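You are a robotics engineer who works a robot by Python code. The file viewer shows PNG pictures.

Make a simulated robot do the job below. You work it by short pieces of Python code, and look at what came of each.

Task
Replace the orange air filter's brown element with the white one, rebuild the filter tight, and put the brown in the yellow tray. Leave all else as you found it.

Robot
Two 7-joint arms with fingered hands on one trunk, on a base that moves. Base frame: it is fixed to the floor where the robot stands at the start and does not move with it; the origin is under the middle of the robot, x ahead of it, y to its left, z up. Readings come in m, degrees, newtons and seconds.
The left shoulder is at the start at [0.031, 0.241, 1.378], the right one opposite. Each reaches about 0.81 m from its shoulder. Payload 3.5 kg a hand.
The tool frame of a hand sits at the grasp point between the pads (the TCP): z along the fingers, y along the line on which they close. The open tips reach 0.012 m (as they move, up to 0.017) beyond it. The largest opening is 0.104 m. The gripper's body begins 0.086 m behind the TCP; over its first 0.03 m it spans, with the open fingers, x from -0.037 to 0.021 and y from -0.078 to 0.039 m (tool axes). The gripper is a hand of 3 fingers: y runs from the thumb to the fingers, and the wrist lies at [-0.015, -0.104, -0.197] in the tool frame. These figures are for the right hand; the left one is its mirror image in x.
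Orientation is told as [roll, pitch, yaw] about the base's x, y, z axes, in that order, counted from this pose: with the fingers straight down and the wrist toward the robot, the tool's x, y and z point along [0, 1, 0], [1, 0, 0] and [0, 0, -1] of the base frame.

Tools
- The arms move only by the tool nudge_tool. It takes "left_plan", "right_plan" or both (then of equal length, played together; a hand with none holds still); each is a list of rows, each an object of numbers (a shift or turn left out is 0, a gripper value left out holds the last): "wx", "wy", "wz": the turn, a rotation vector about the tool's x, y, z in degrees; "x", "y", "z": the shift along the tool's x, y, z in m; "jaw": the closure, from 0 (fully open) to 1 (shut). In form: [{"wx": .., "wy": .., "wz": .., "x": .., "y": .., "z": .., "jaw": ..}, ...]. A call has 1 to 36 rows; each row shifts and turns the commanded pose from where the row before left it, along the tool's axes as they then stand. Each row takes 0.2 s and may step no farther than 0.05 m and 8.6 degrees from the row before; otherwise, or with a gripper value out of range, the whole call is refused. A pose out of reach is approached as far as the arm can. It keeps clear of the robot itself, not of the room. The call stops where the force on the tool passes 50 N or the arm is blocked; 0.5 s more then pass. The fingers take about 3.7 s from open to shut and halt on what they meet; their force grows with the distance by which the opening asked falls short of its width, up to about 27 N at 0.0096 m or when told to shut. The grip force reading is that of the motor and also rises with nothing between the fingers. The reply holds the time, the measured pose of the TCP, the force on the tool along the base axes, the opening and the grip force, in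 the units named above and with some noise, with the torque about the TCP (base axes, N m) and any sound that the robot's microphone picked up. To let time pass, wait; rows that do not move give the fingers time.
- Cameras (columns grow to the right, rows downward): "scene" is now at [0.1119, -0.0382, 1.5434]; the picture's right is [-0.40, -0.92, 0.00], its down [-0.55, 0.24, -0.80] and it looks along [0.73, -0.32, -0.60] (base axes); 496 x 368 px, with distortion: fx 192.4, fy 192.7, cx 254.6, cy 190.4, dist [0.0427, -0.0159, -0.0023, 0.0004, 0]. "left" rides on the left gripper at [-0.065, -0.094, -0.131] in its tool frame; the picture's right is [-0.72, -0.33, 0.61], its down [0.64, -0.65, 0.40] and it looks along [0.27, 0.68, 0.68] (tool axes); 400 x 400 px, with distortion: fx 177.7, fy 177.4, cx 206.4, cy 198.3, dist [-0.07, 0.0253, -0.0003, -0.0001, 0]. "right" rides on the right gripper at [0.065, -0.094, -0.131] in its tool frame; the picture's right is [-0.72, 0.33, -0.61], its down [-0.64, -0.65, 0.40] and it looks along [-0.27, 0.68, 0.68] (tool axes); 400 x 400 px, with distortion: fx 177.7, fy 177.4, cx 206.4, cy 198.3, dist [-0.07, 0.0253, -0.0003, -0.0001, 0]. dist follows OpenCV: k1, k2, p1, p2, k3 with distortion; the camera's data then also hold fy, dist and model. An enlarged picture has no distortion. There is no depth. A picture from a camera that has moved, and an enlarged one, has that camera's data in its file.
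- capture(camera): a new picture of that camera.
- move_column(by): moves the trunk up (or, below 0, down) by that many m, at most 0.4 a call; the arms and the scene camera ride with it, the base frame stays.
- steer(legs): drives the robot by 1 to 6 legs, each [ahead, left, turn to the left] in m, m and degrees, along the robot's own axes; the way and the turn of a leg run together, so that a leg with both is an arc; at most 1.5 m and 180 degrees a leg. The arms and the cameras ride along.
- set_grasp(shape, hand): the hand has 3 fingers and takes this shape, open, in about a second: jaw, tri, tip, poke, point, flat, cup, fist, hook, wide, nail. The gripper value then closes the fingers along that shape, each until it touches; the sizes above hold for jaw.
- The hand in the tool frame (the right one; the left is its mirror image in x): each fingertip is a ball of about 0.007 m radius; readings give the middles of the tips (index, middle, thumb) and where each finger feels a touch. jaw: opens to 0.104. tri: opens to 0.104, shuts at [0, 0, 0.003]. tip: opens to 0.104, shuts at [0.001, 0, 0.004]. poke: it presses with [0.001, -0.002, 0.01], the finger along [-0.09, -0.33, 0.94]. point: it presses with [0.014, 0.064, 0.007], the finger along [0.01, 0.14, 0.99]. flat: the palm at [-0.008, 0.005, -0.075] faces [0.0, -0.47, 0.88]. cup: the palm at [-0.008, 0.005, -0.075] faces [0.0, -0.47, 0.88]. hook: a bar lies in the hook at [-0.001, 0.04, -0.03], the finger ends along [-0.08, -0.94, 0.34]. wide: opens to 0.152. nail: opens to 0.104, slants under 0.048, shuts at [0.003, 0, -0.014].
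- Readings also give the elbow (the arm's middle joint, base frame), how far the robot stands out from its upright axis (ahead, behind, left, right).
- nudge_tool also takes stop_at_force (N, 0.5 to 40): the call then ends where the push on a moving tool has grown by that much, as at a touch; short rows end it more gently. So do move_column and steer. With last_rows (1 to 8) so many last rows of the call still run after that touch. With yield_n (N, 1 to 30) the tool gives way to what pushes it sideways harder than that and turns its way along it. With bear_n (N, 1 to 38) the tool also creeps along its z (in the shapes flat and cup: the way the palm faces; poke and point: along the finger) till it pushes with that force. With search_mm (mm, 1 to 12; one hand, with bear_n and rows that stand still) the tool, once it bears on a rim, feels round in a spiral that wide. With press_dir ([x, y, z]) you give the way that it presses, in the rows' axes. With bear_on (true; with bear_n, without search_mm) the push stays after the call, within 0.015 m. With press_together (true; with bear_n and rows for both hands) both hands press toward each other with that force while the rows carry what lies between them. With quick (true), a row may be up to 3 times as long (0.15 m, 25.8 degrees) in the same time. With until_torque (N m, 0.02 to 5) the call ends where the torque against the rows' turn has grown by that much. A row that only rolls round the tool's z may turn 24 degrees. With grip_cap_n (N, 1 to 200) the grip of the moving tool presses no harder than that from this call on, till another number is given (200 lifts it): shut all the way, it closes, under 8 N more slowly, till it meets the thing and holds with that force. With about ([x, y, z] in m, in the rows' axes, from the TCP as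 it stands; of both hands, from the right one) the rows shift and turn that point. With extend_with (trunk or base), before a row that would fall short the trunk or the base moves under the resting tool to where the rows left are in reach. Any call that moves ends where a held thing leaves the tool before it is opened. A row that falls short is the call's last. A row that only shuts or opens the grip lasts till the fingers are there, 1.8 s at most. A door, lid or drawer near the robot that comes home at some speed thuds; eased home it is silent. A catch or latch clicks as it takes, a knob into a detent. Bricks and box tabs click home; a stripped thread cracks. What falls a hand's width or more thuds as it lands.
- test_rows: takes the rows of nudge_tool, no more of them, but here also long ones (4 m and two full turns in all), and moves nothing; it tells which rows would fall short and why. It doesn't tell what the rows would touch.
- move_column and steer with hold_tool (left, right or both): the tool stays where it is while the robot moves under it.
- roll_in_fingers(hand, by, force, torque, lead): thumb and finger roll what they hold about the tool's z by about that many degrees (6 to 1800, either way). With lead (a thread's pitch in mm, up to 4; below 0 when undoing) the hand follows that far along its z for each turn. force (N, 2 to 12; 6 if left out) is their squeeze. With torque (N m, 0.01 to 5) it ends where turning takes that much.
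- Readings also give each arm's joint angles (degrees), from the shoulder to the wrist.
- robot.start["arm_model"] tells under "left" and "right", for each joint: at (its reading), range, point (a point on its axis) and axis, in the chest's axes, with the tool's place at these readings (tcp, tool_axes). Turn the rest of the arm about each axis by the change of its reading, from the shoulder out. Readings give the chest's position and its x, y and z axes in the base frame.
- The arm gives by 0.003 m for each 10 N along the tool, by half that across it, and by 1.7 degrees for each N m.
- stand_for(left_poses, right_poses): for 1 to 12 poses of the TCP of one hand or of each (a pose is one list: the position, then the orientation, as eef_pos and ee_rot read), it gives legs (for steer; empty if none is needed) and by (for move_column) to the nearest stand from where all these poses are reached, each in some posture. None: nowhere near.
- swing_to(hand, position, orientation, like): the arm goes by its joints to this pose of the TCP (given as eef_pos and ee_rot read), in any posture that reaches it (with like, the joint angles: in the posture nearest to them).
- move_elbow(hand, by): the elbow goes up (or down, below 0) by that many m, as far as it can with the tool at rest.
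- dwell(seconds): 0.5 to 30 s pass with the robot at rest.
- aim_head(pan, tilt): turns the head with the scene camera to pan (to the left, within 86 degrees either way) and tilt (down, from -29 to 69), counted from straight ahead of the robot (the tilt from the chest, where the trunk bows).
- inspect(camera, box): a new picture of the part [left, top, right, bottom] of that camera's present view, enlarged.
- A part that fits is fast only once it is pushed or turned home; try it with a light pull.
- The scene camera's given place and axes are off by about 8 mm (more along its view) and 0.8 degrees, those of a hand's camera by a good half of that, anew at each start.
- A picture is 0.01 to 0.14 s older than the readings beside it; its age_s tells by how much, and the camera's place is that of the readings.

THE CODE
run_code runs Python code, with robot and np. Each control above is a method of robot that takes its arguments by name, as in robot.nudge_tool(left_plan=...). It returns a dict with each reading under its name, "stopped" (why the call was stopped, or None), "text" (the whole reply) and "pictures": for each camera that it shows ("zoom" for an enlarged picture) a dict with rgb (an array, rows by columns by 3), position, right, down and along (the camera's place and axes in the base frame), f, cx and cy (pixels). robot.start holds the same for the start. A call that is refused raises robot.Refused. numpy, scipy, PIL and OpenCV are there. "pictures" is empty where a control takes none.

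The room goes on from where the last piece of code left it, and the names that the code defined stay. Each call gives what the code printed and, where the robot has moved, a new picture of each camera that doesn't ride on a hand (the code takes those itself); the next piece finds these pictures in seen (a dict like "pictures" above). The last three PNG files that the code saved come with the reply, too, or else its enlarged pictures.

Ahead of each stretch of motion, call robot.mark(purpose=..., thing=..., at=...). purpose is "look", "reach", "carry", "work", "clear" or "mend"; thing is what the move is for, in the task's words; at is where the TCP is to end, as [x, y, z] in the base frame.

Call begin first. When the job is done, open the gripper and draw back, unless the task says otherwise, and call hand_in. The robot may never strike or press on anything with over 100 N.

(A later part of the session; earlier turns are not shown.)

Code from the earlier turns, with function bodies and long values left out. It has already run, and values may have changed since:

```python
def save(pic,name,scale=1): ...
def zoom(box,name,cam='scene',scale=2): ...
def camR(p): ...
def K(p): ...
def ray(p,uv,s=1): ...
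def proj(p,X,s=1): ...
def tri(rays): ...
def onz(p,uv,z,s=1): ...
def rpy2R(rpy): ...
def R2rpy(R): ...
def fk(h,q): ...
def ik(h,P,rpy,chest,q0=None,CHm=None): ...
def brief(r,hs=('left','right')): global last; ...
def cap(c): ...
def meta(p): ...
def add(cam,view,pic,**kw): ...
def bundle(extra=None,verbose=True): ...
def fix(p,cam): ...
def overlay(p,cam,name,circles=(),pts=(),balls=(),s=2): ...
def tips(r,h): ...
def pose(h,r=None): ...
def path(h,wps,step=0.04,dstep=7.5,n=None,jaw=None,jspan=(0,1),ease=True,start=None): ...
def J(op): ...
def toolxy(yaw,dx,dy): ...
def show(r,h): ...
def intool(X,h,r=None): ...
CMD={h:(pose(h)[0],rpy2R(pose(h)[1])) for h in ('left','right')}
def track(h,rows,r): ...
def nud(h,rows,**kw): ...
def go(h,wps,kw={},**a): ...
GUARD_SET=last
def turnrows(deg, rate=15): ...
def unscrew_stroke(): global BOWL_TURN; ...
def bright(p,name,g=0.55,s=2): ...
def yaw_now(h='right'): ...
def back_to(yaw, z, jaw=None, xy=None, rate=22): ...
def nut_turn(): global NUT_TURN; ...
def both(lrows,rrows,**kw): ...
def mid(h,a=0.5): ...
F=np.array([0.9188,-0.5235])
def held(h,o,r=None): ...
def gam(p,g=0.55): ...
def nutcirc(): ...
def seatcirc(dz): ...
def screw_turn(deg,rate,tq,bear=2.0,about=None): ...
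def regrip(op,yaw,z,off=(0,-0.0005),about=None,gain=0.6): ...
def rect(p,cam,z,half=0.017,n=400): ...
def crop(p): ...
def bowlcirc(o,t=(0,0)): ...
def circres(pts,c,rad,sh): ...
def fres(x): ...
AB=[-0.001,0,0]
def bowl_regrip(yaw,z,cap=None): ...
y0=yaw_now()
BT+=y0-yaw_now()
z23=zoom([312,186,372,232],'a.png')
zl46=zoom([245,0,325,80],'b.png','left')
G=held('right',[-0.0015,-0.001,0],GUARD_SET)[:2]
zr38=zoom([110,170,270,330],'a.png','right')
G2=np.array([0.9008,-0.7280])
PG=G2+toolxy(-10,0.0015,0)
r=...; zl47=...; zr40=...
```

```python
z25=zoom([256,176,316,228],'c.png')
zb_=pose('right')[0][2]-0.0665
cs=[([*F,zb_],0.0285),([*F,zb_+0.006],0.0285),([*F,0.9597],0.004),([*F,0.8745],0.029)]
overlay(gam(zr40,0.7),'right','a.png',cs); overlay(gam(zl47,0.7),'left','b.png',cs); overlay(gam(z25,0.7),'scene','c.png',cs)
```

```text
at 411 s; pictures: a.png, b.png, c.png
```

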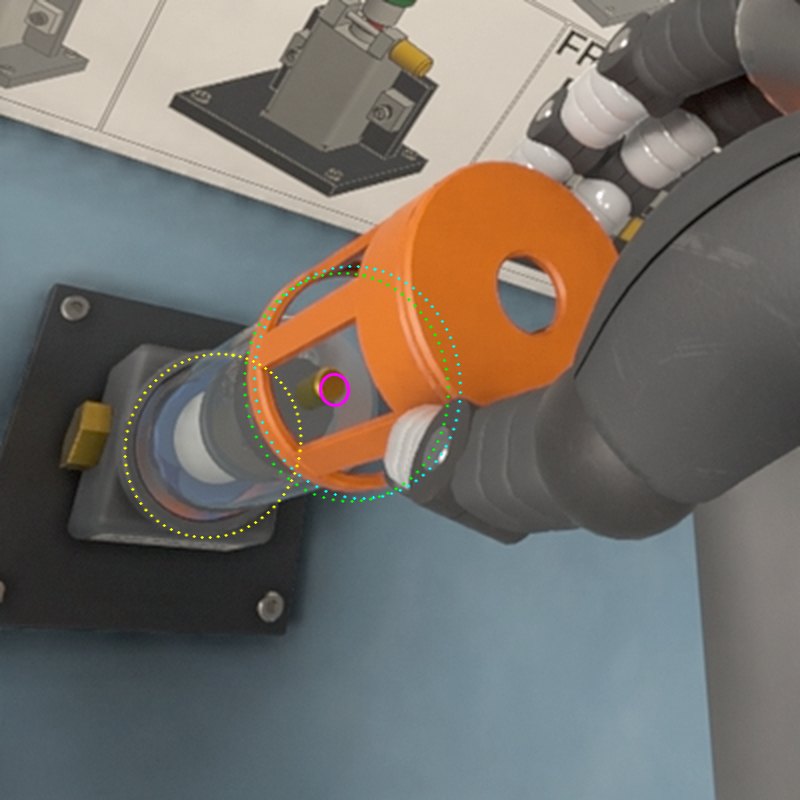

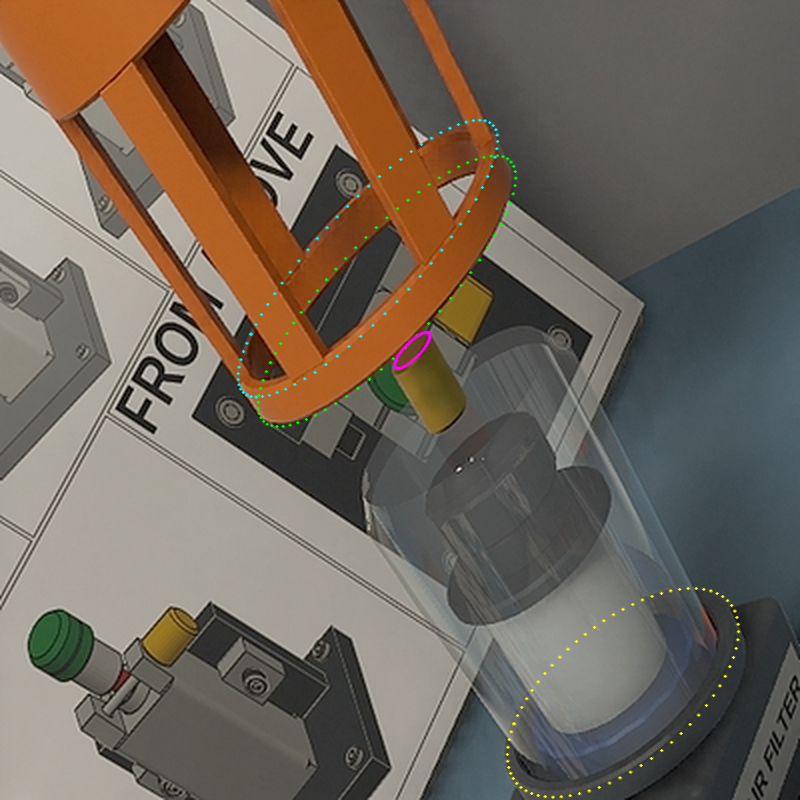

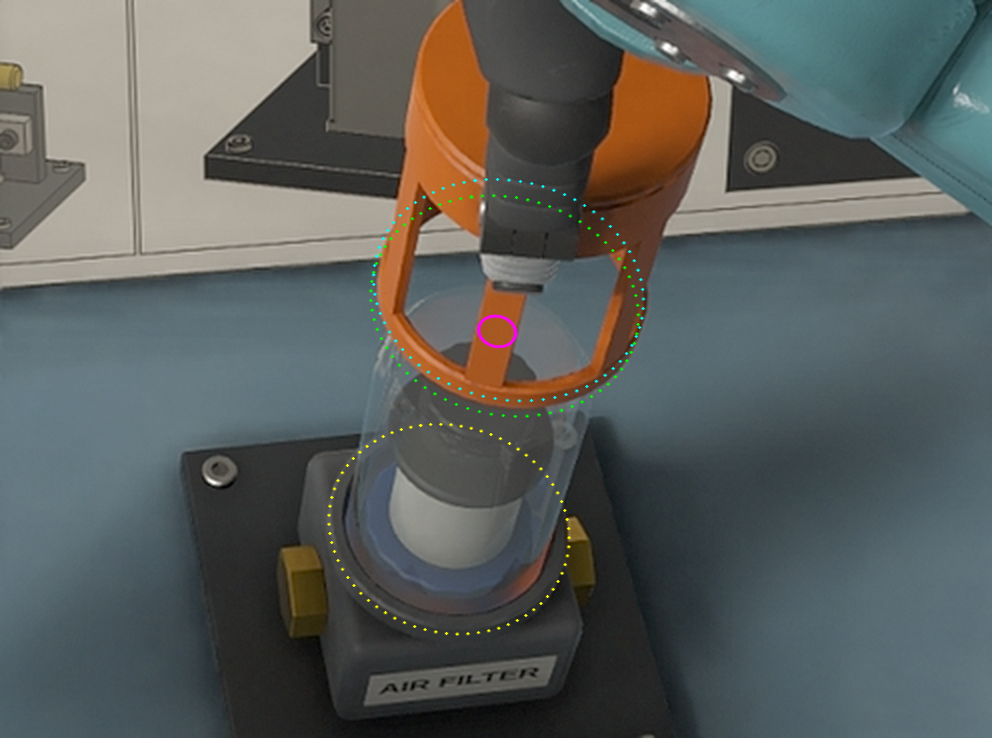

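```python
p,e=pose('right'); tgt=p[:2]+[-0.0004,0.0007]
r=go('right',[[tgt[0],tgt[1],1.020,-25],[tgt[0],tgt[1],0.947,-25]],step=0.005,ease=False,start=(p,mid('right')[1]),kw=dict(stop_at_force=5))
if not r['stopped']:
    r=nud('right',[{'z':0.0015}]*9,stop_at_force=5)
show(r,'right')
zr41=zoom([130,150,290,310],'a.png','right'); zl48=zoom([195,55,285,145],'b.png','left'); bright(zl48,'b.png',0.7); z26=zoom([252,190,312,240],'c.png')
```

```text
t 415.2 stopped: None
  right pos [0.9201, -0.5215, 0.9485] rot [0.0, -0.2, -24.8] F [0.5, -1.1, -0.9] T [0.0, -0.01, 0.0] open 0.0482 grip 14.0
   meas-sum [ 0.001  -0.0001  0.002 ] [ 0.1 -0.3  0.1]
t 417.1 stopped: stopped in row 7 (right hand): the force on the tool changed by as much as was asked; the commanded pose now lies on the row's line, as far along as the tool got
  right pos [0.9186, -0.5218, 0.9425] rot [0.0, 0.3, -24.9] F [0.1, -0.7, 2.0] T [-0.01, 0.0, 0.0] open 0.0481 grip 14.5
   meas-sum [0. 0. 0.] [-0. -0.  0.]
right_fingertips: [[0.0048, 0.0319, 0.004], [-0.0111, 0.0307, 0.0036], [-0.0004, -0.0326, 0.0036]]
right_touch: [[0.0033, 0.0272, 0.0034], [-0.0095, 0.0273, 0.0042], [-0.0003, -0.0284, 0.003]]
right_joint angles: [29.1, 25.8, -51.5, 112.9, 0.9, -99.3, 74.6]
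right joints allow a turn about the tool's z of: [40.0, -250.0]
stopped in row 7 (right hand): the force on the tool changed by as much as was asked; the commanded pose now lies on the row's line, as far along as the tool got
at 417 s; pictures: scene, a.png, b.png, c.png
```

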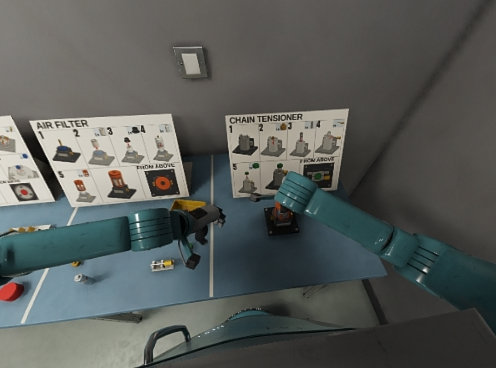

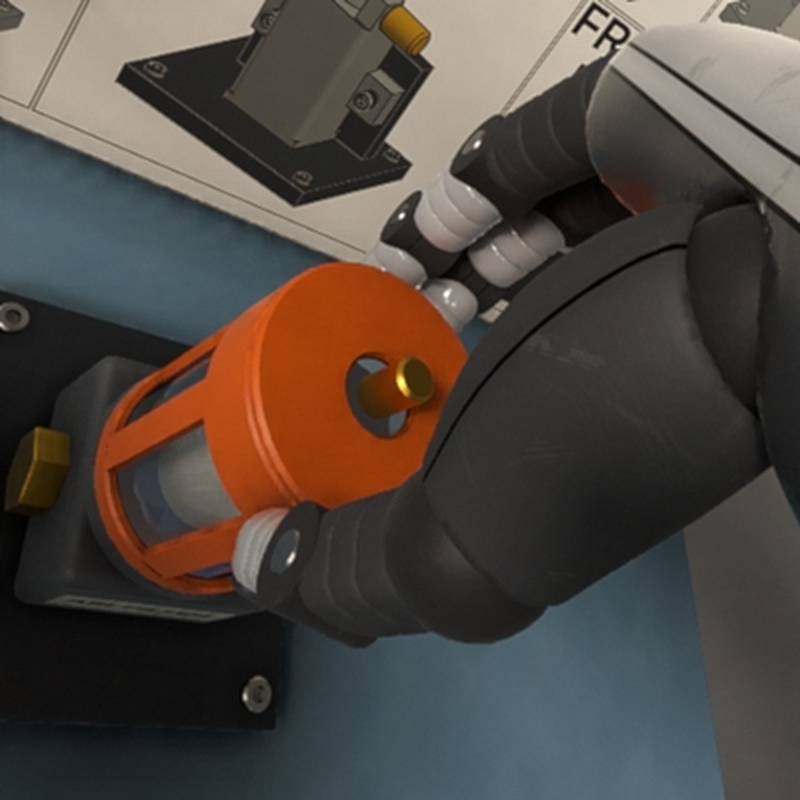

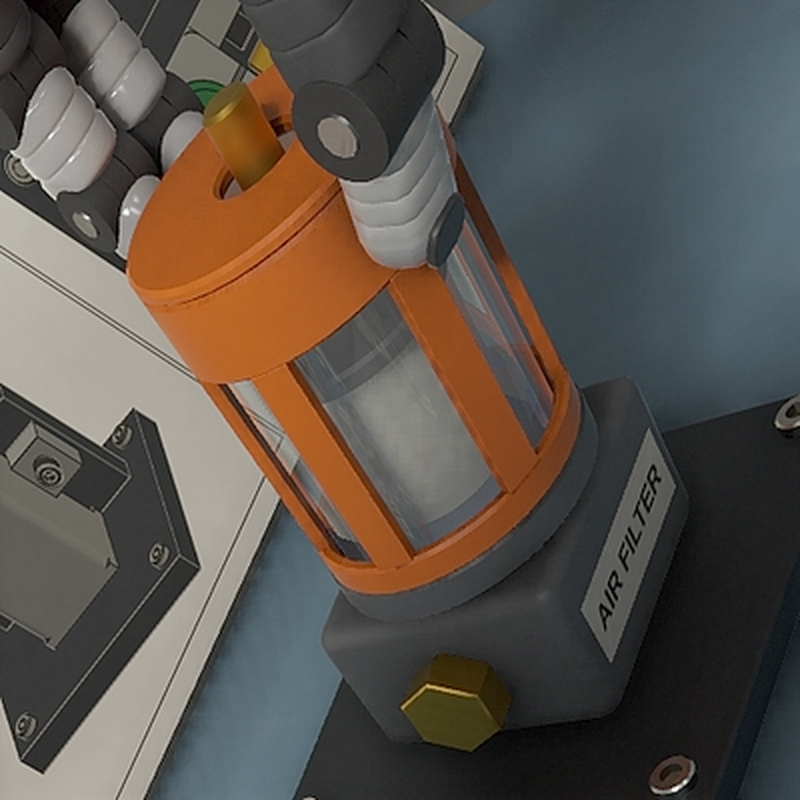

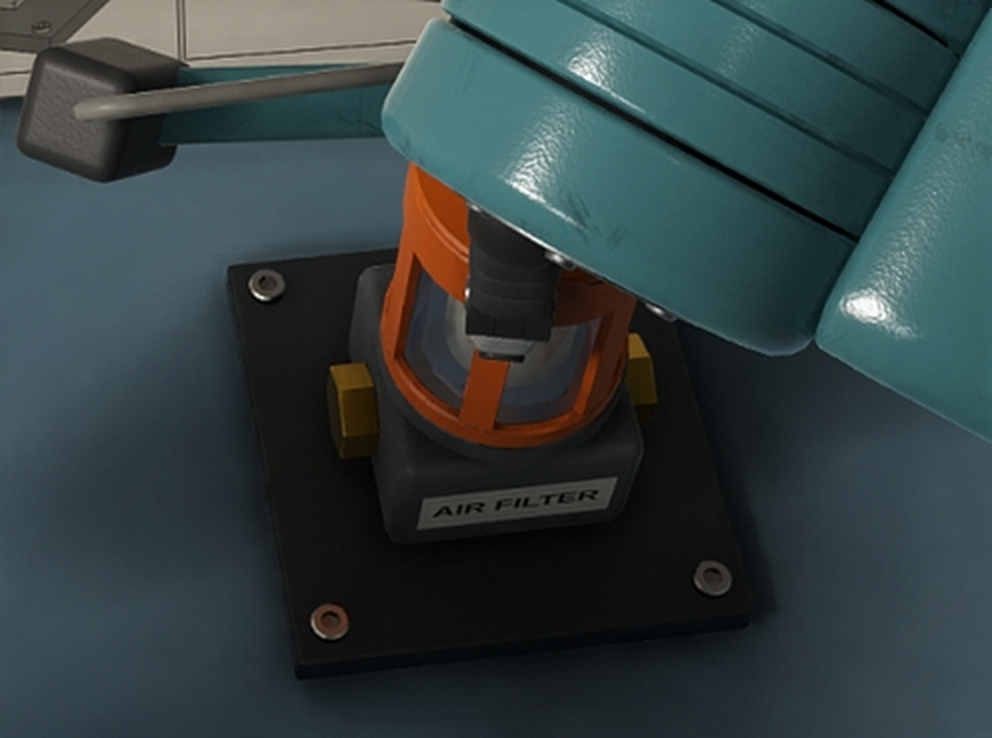

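```python
robot.mark(purpose='clear',thing="orange air filter",at=[0.84,-0.65,1.0])
r=nud('right',[{'jaw':J(0.08)}])
p,e=pose('right')
r=go('right',[[p[0],p[1]-0.002,0.982,-24],[0.885,-0.585,1.005,-12],[0.84,-0.65,1.0,0]],jaw=0.0)
z27=zoom([252,190,312,240],'a.png'); z28=zoom([60,150,260,300],'b.png'); zl49=zoom([195,55,285,145],'c.png','left'); bright(zl49,'c.png',0.7)
```

```text
t 418.5 stopped: None
  right pos [0.9186, -0.5218, 0.9421] rot [0.0, 0.4, -25.1] F [0.6, 0.3, 0.8] T [-0.03, 0.01, 0.03] open 0.0801 grip 0.0
   meas-sum [ 0.      0.     -0.0004] [-0.   0.1 -0.2]
t 420.4 stopped: None
  right pos [0.8393, -0.6492, 0.9999] rot [-0.3, -0.3, 0.1] F [0.1, -0.7, 0.6] T [-0.01, -0.02, -0.01] open 0.1024 grip 0.1
   meas-sum [-0.0011  0.001  -0.0005] [-0.3 -0.2 -0.1]
at 420 s; pictures: scene, a.png, b.png, c.png
```

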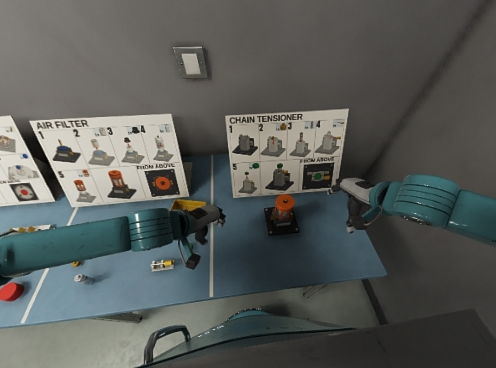

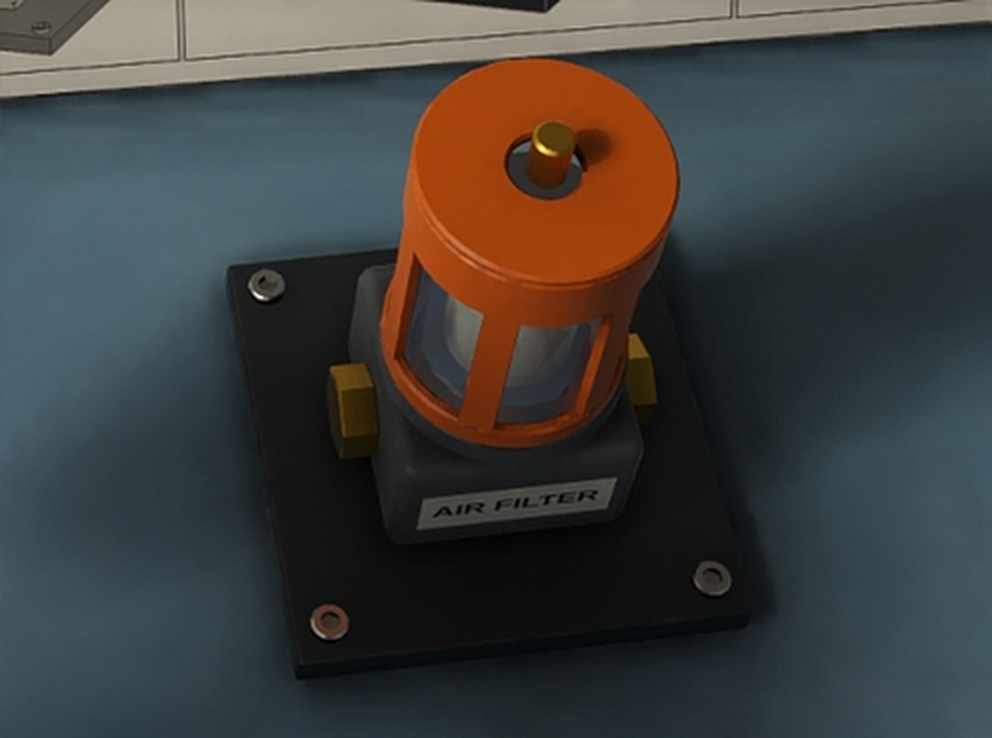

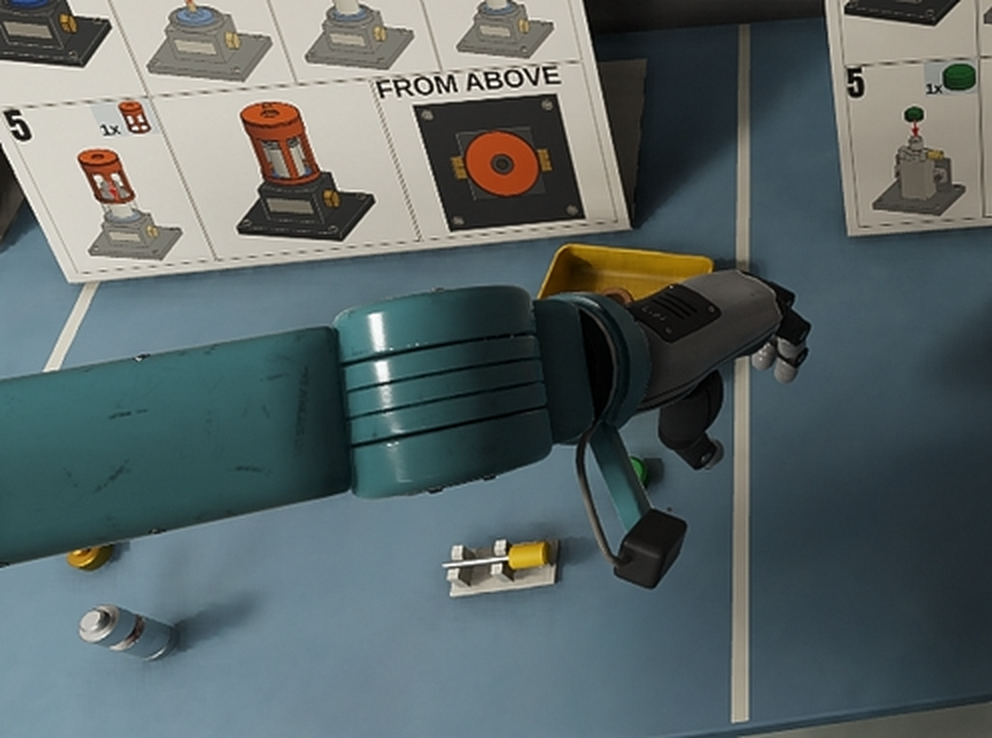

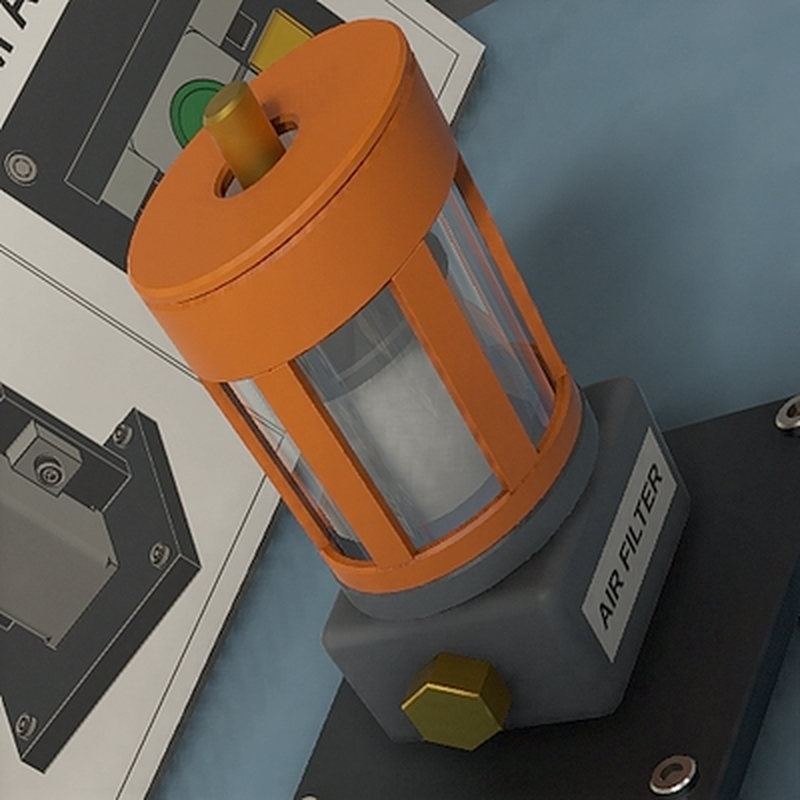

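```python
save(cap('left'),'a.png',2)
```

```text
at 420 s; pictures: a.png
```

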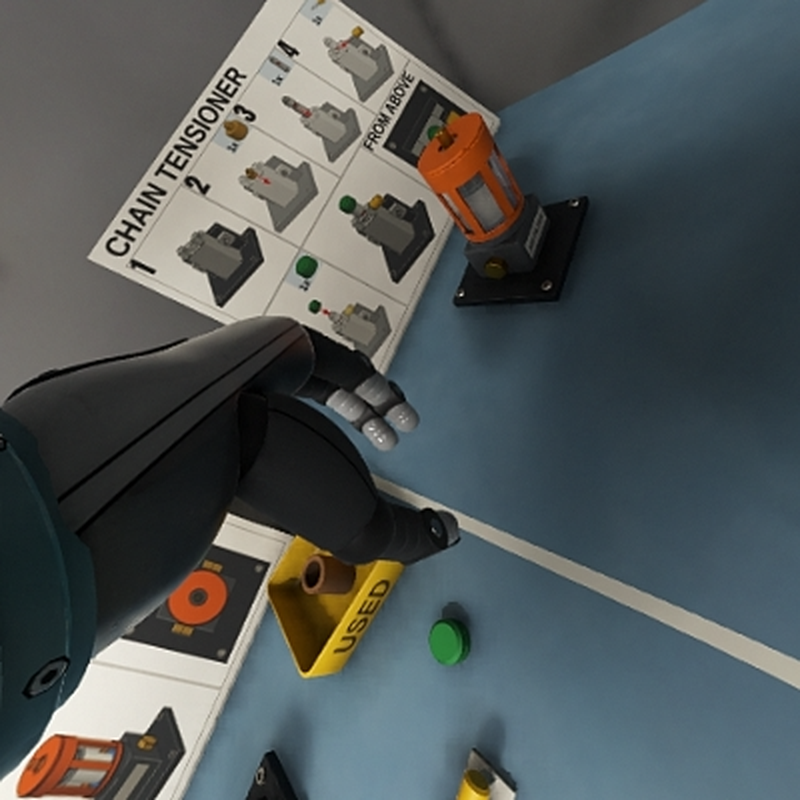

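Request:
hand_in()

```text
Handed in.
```

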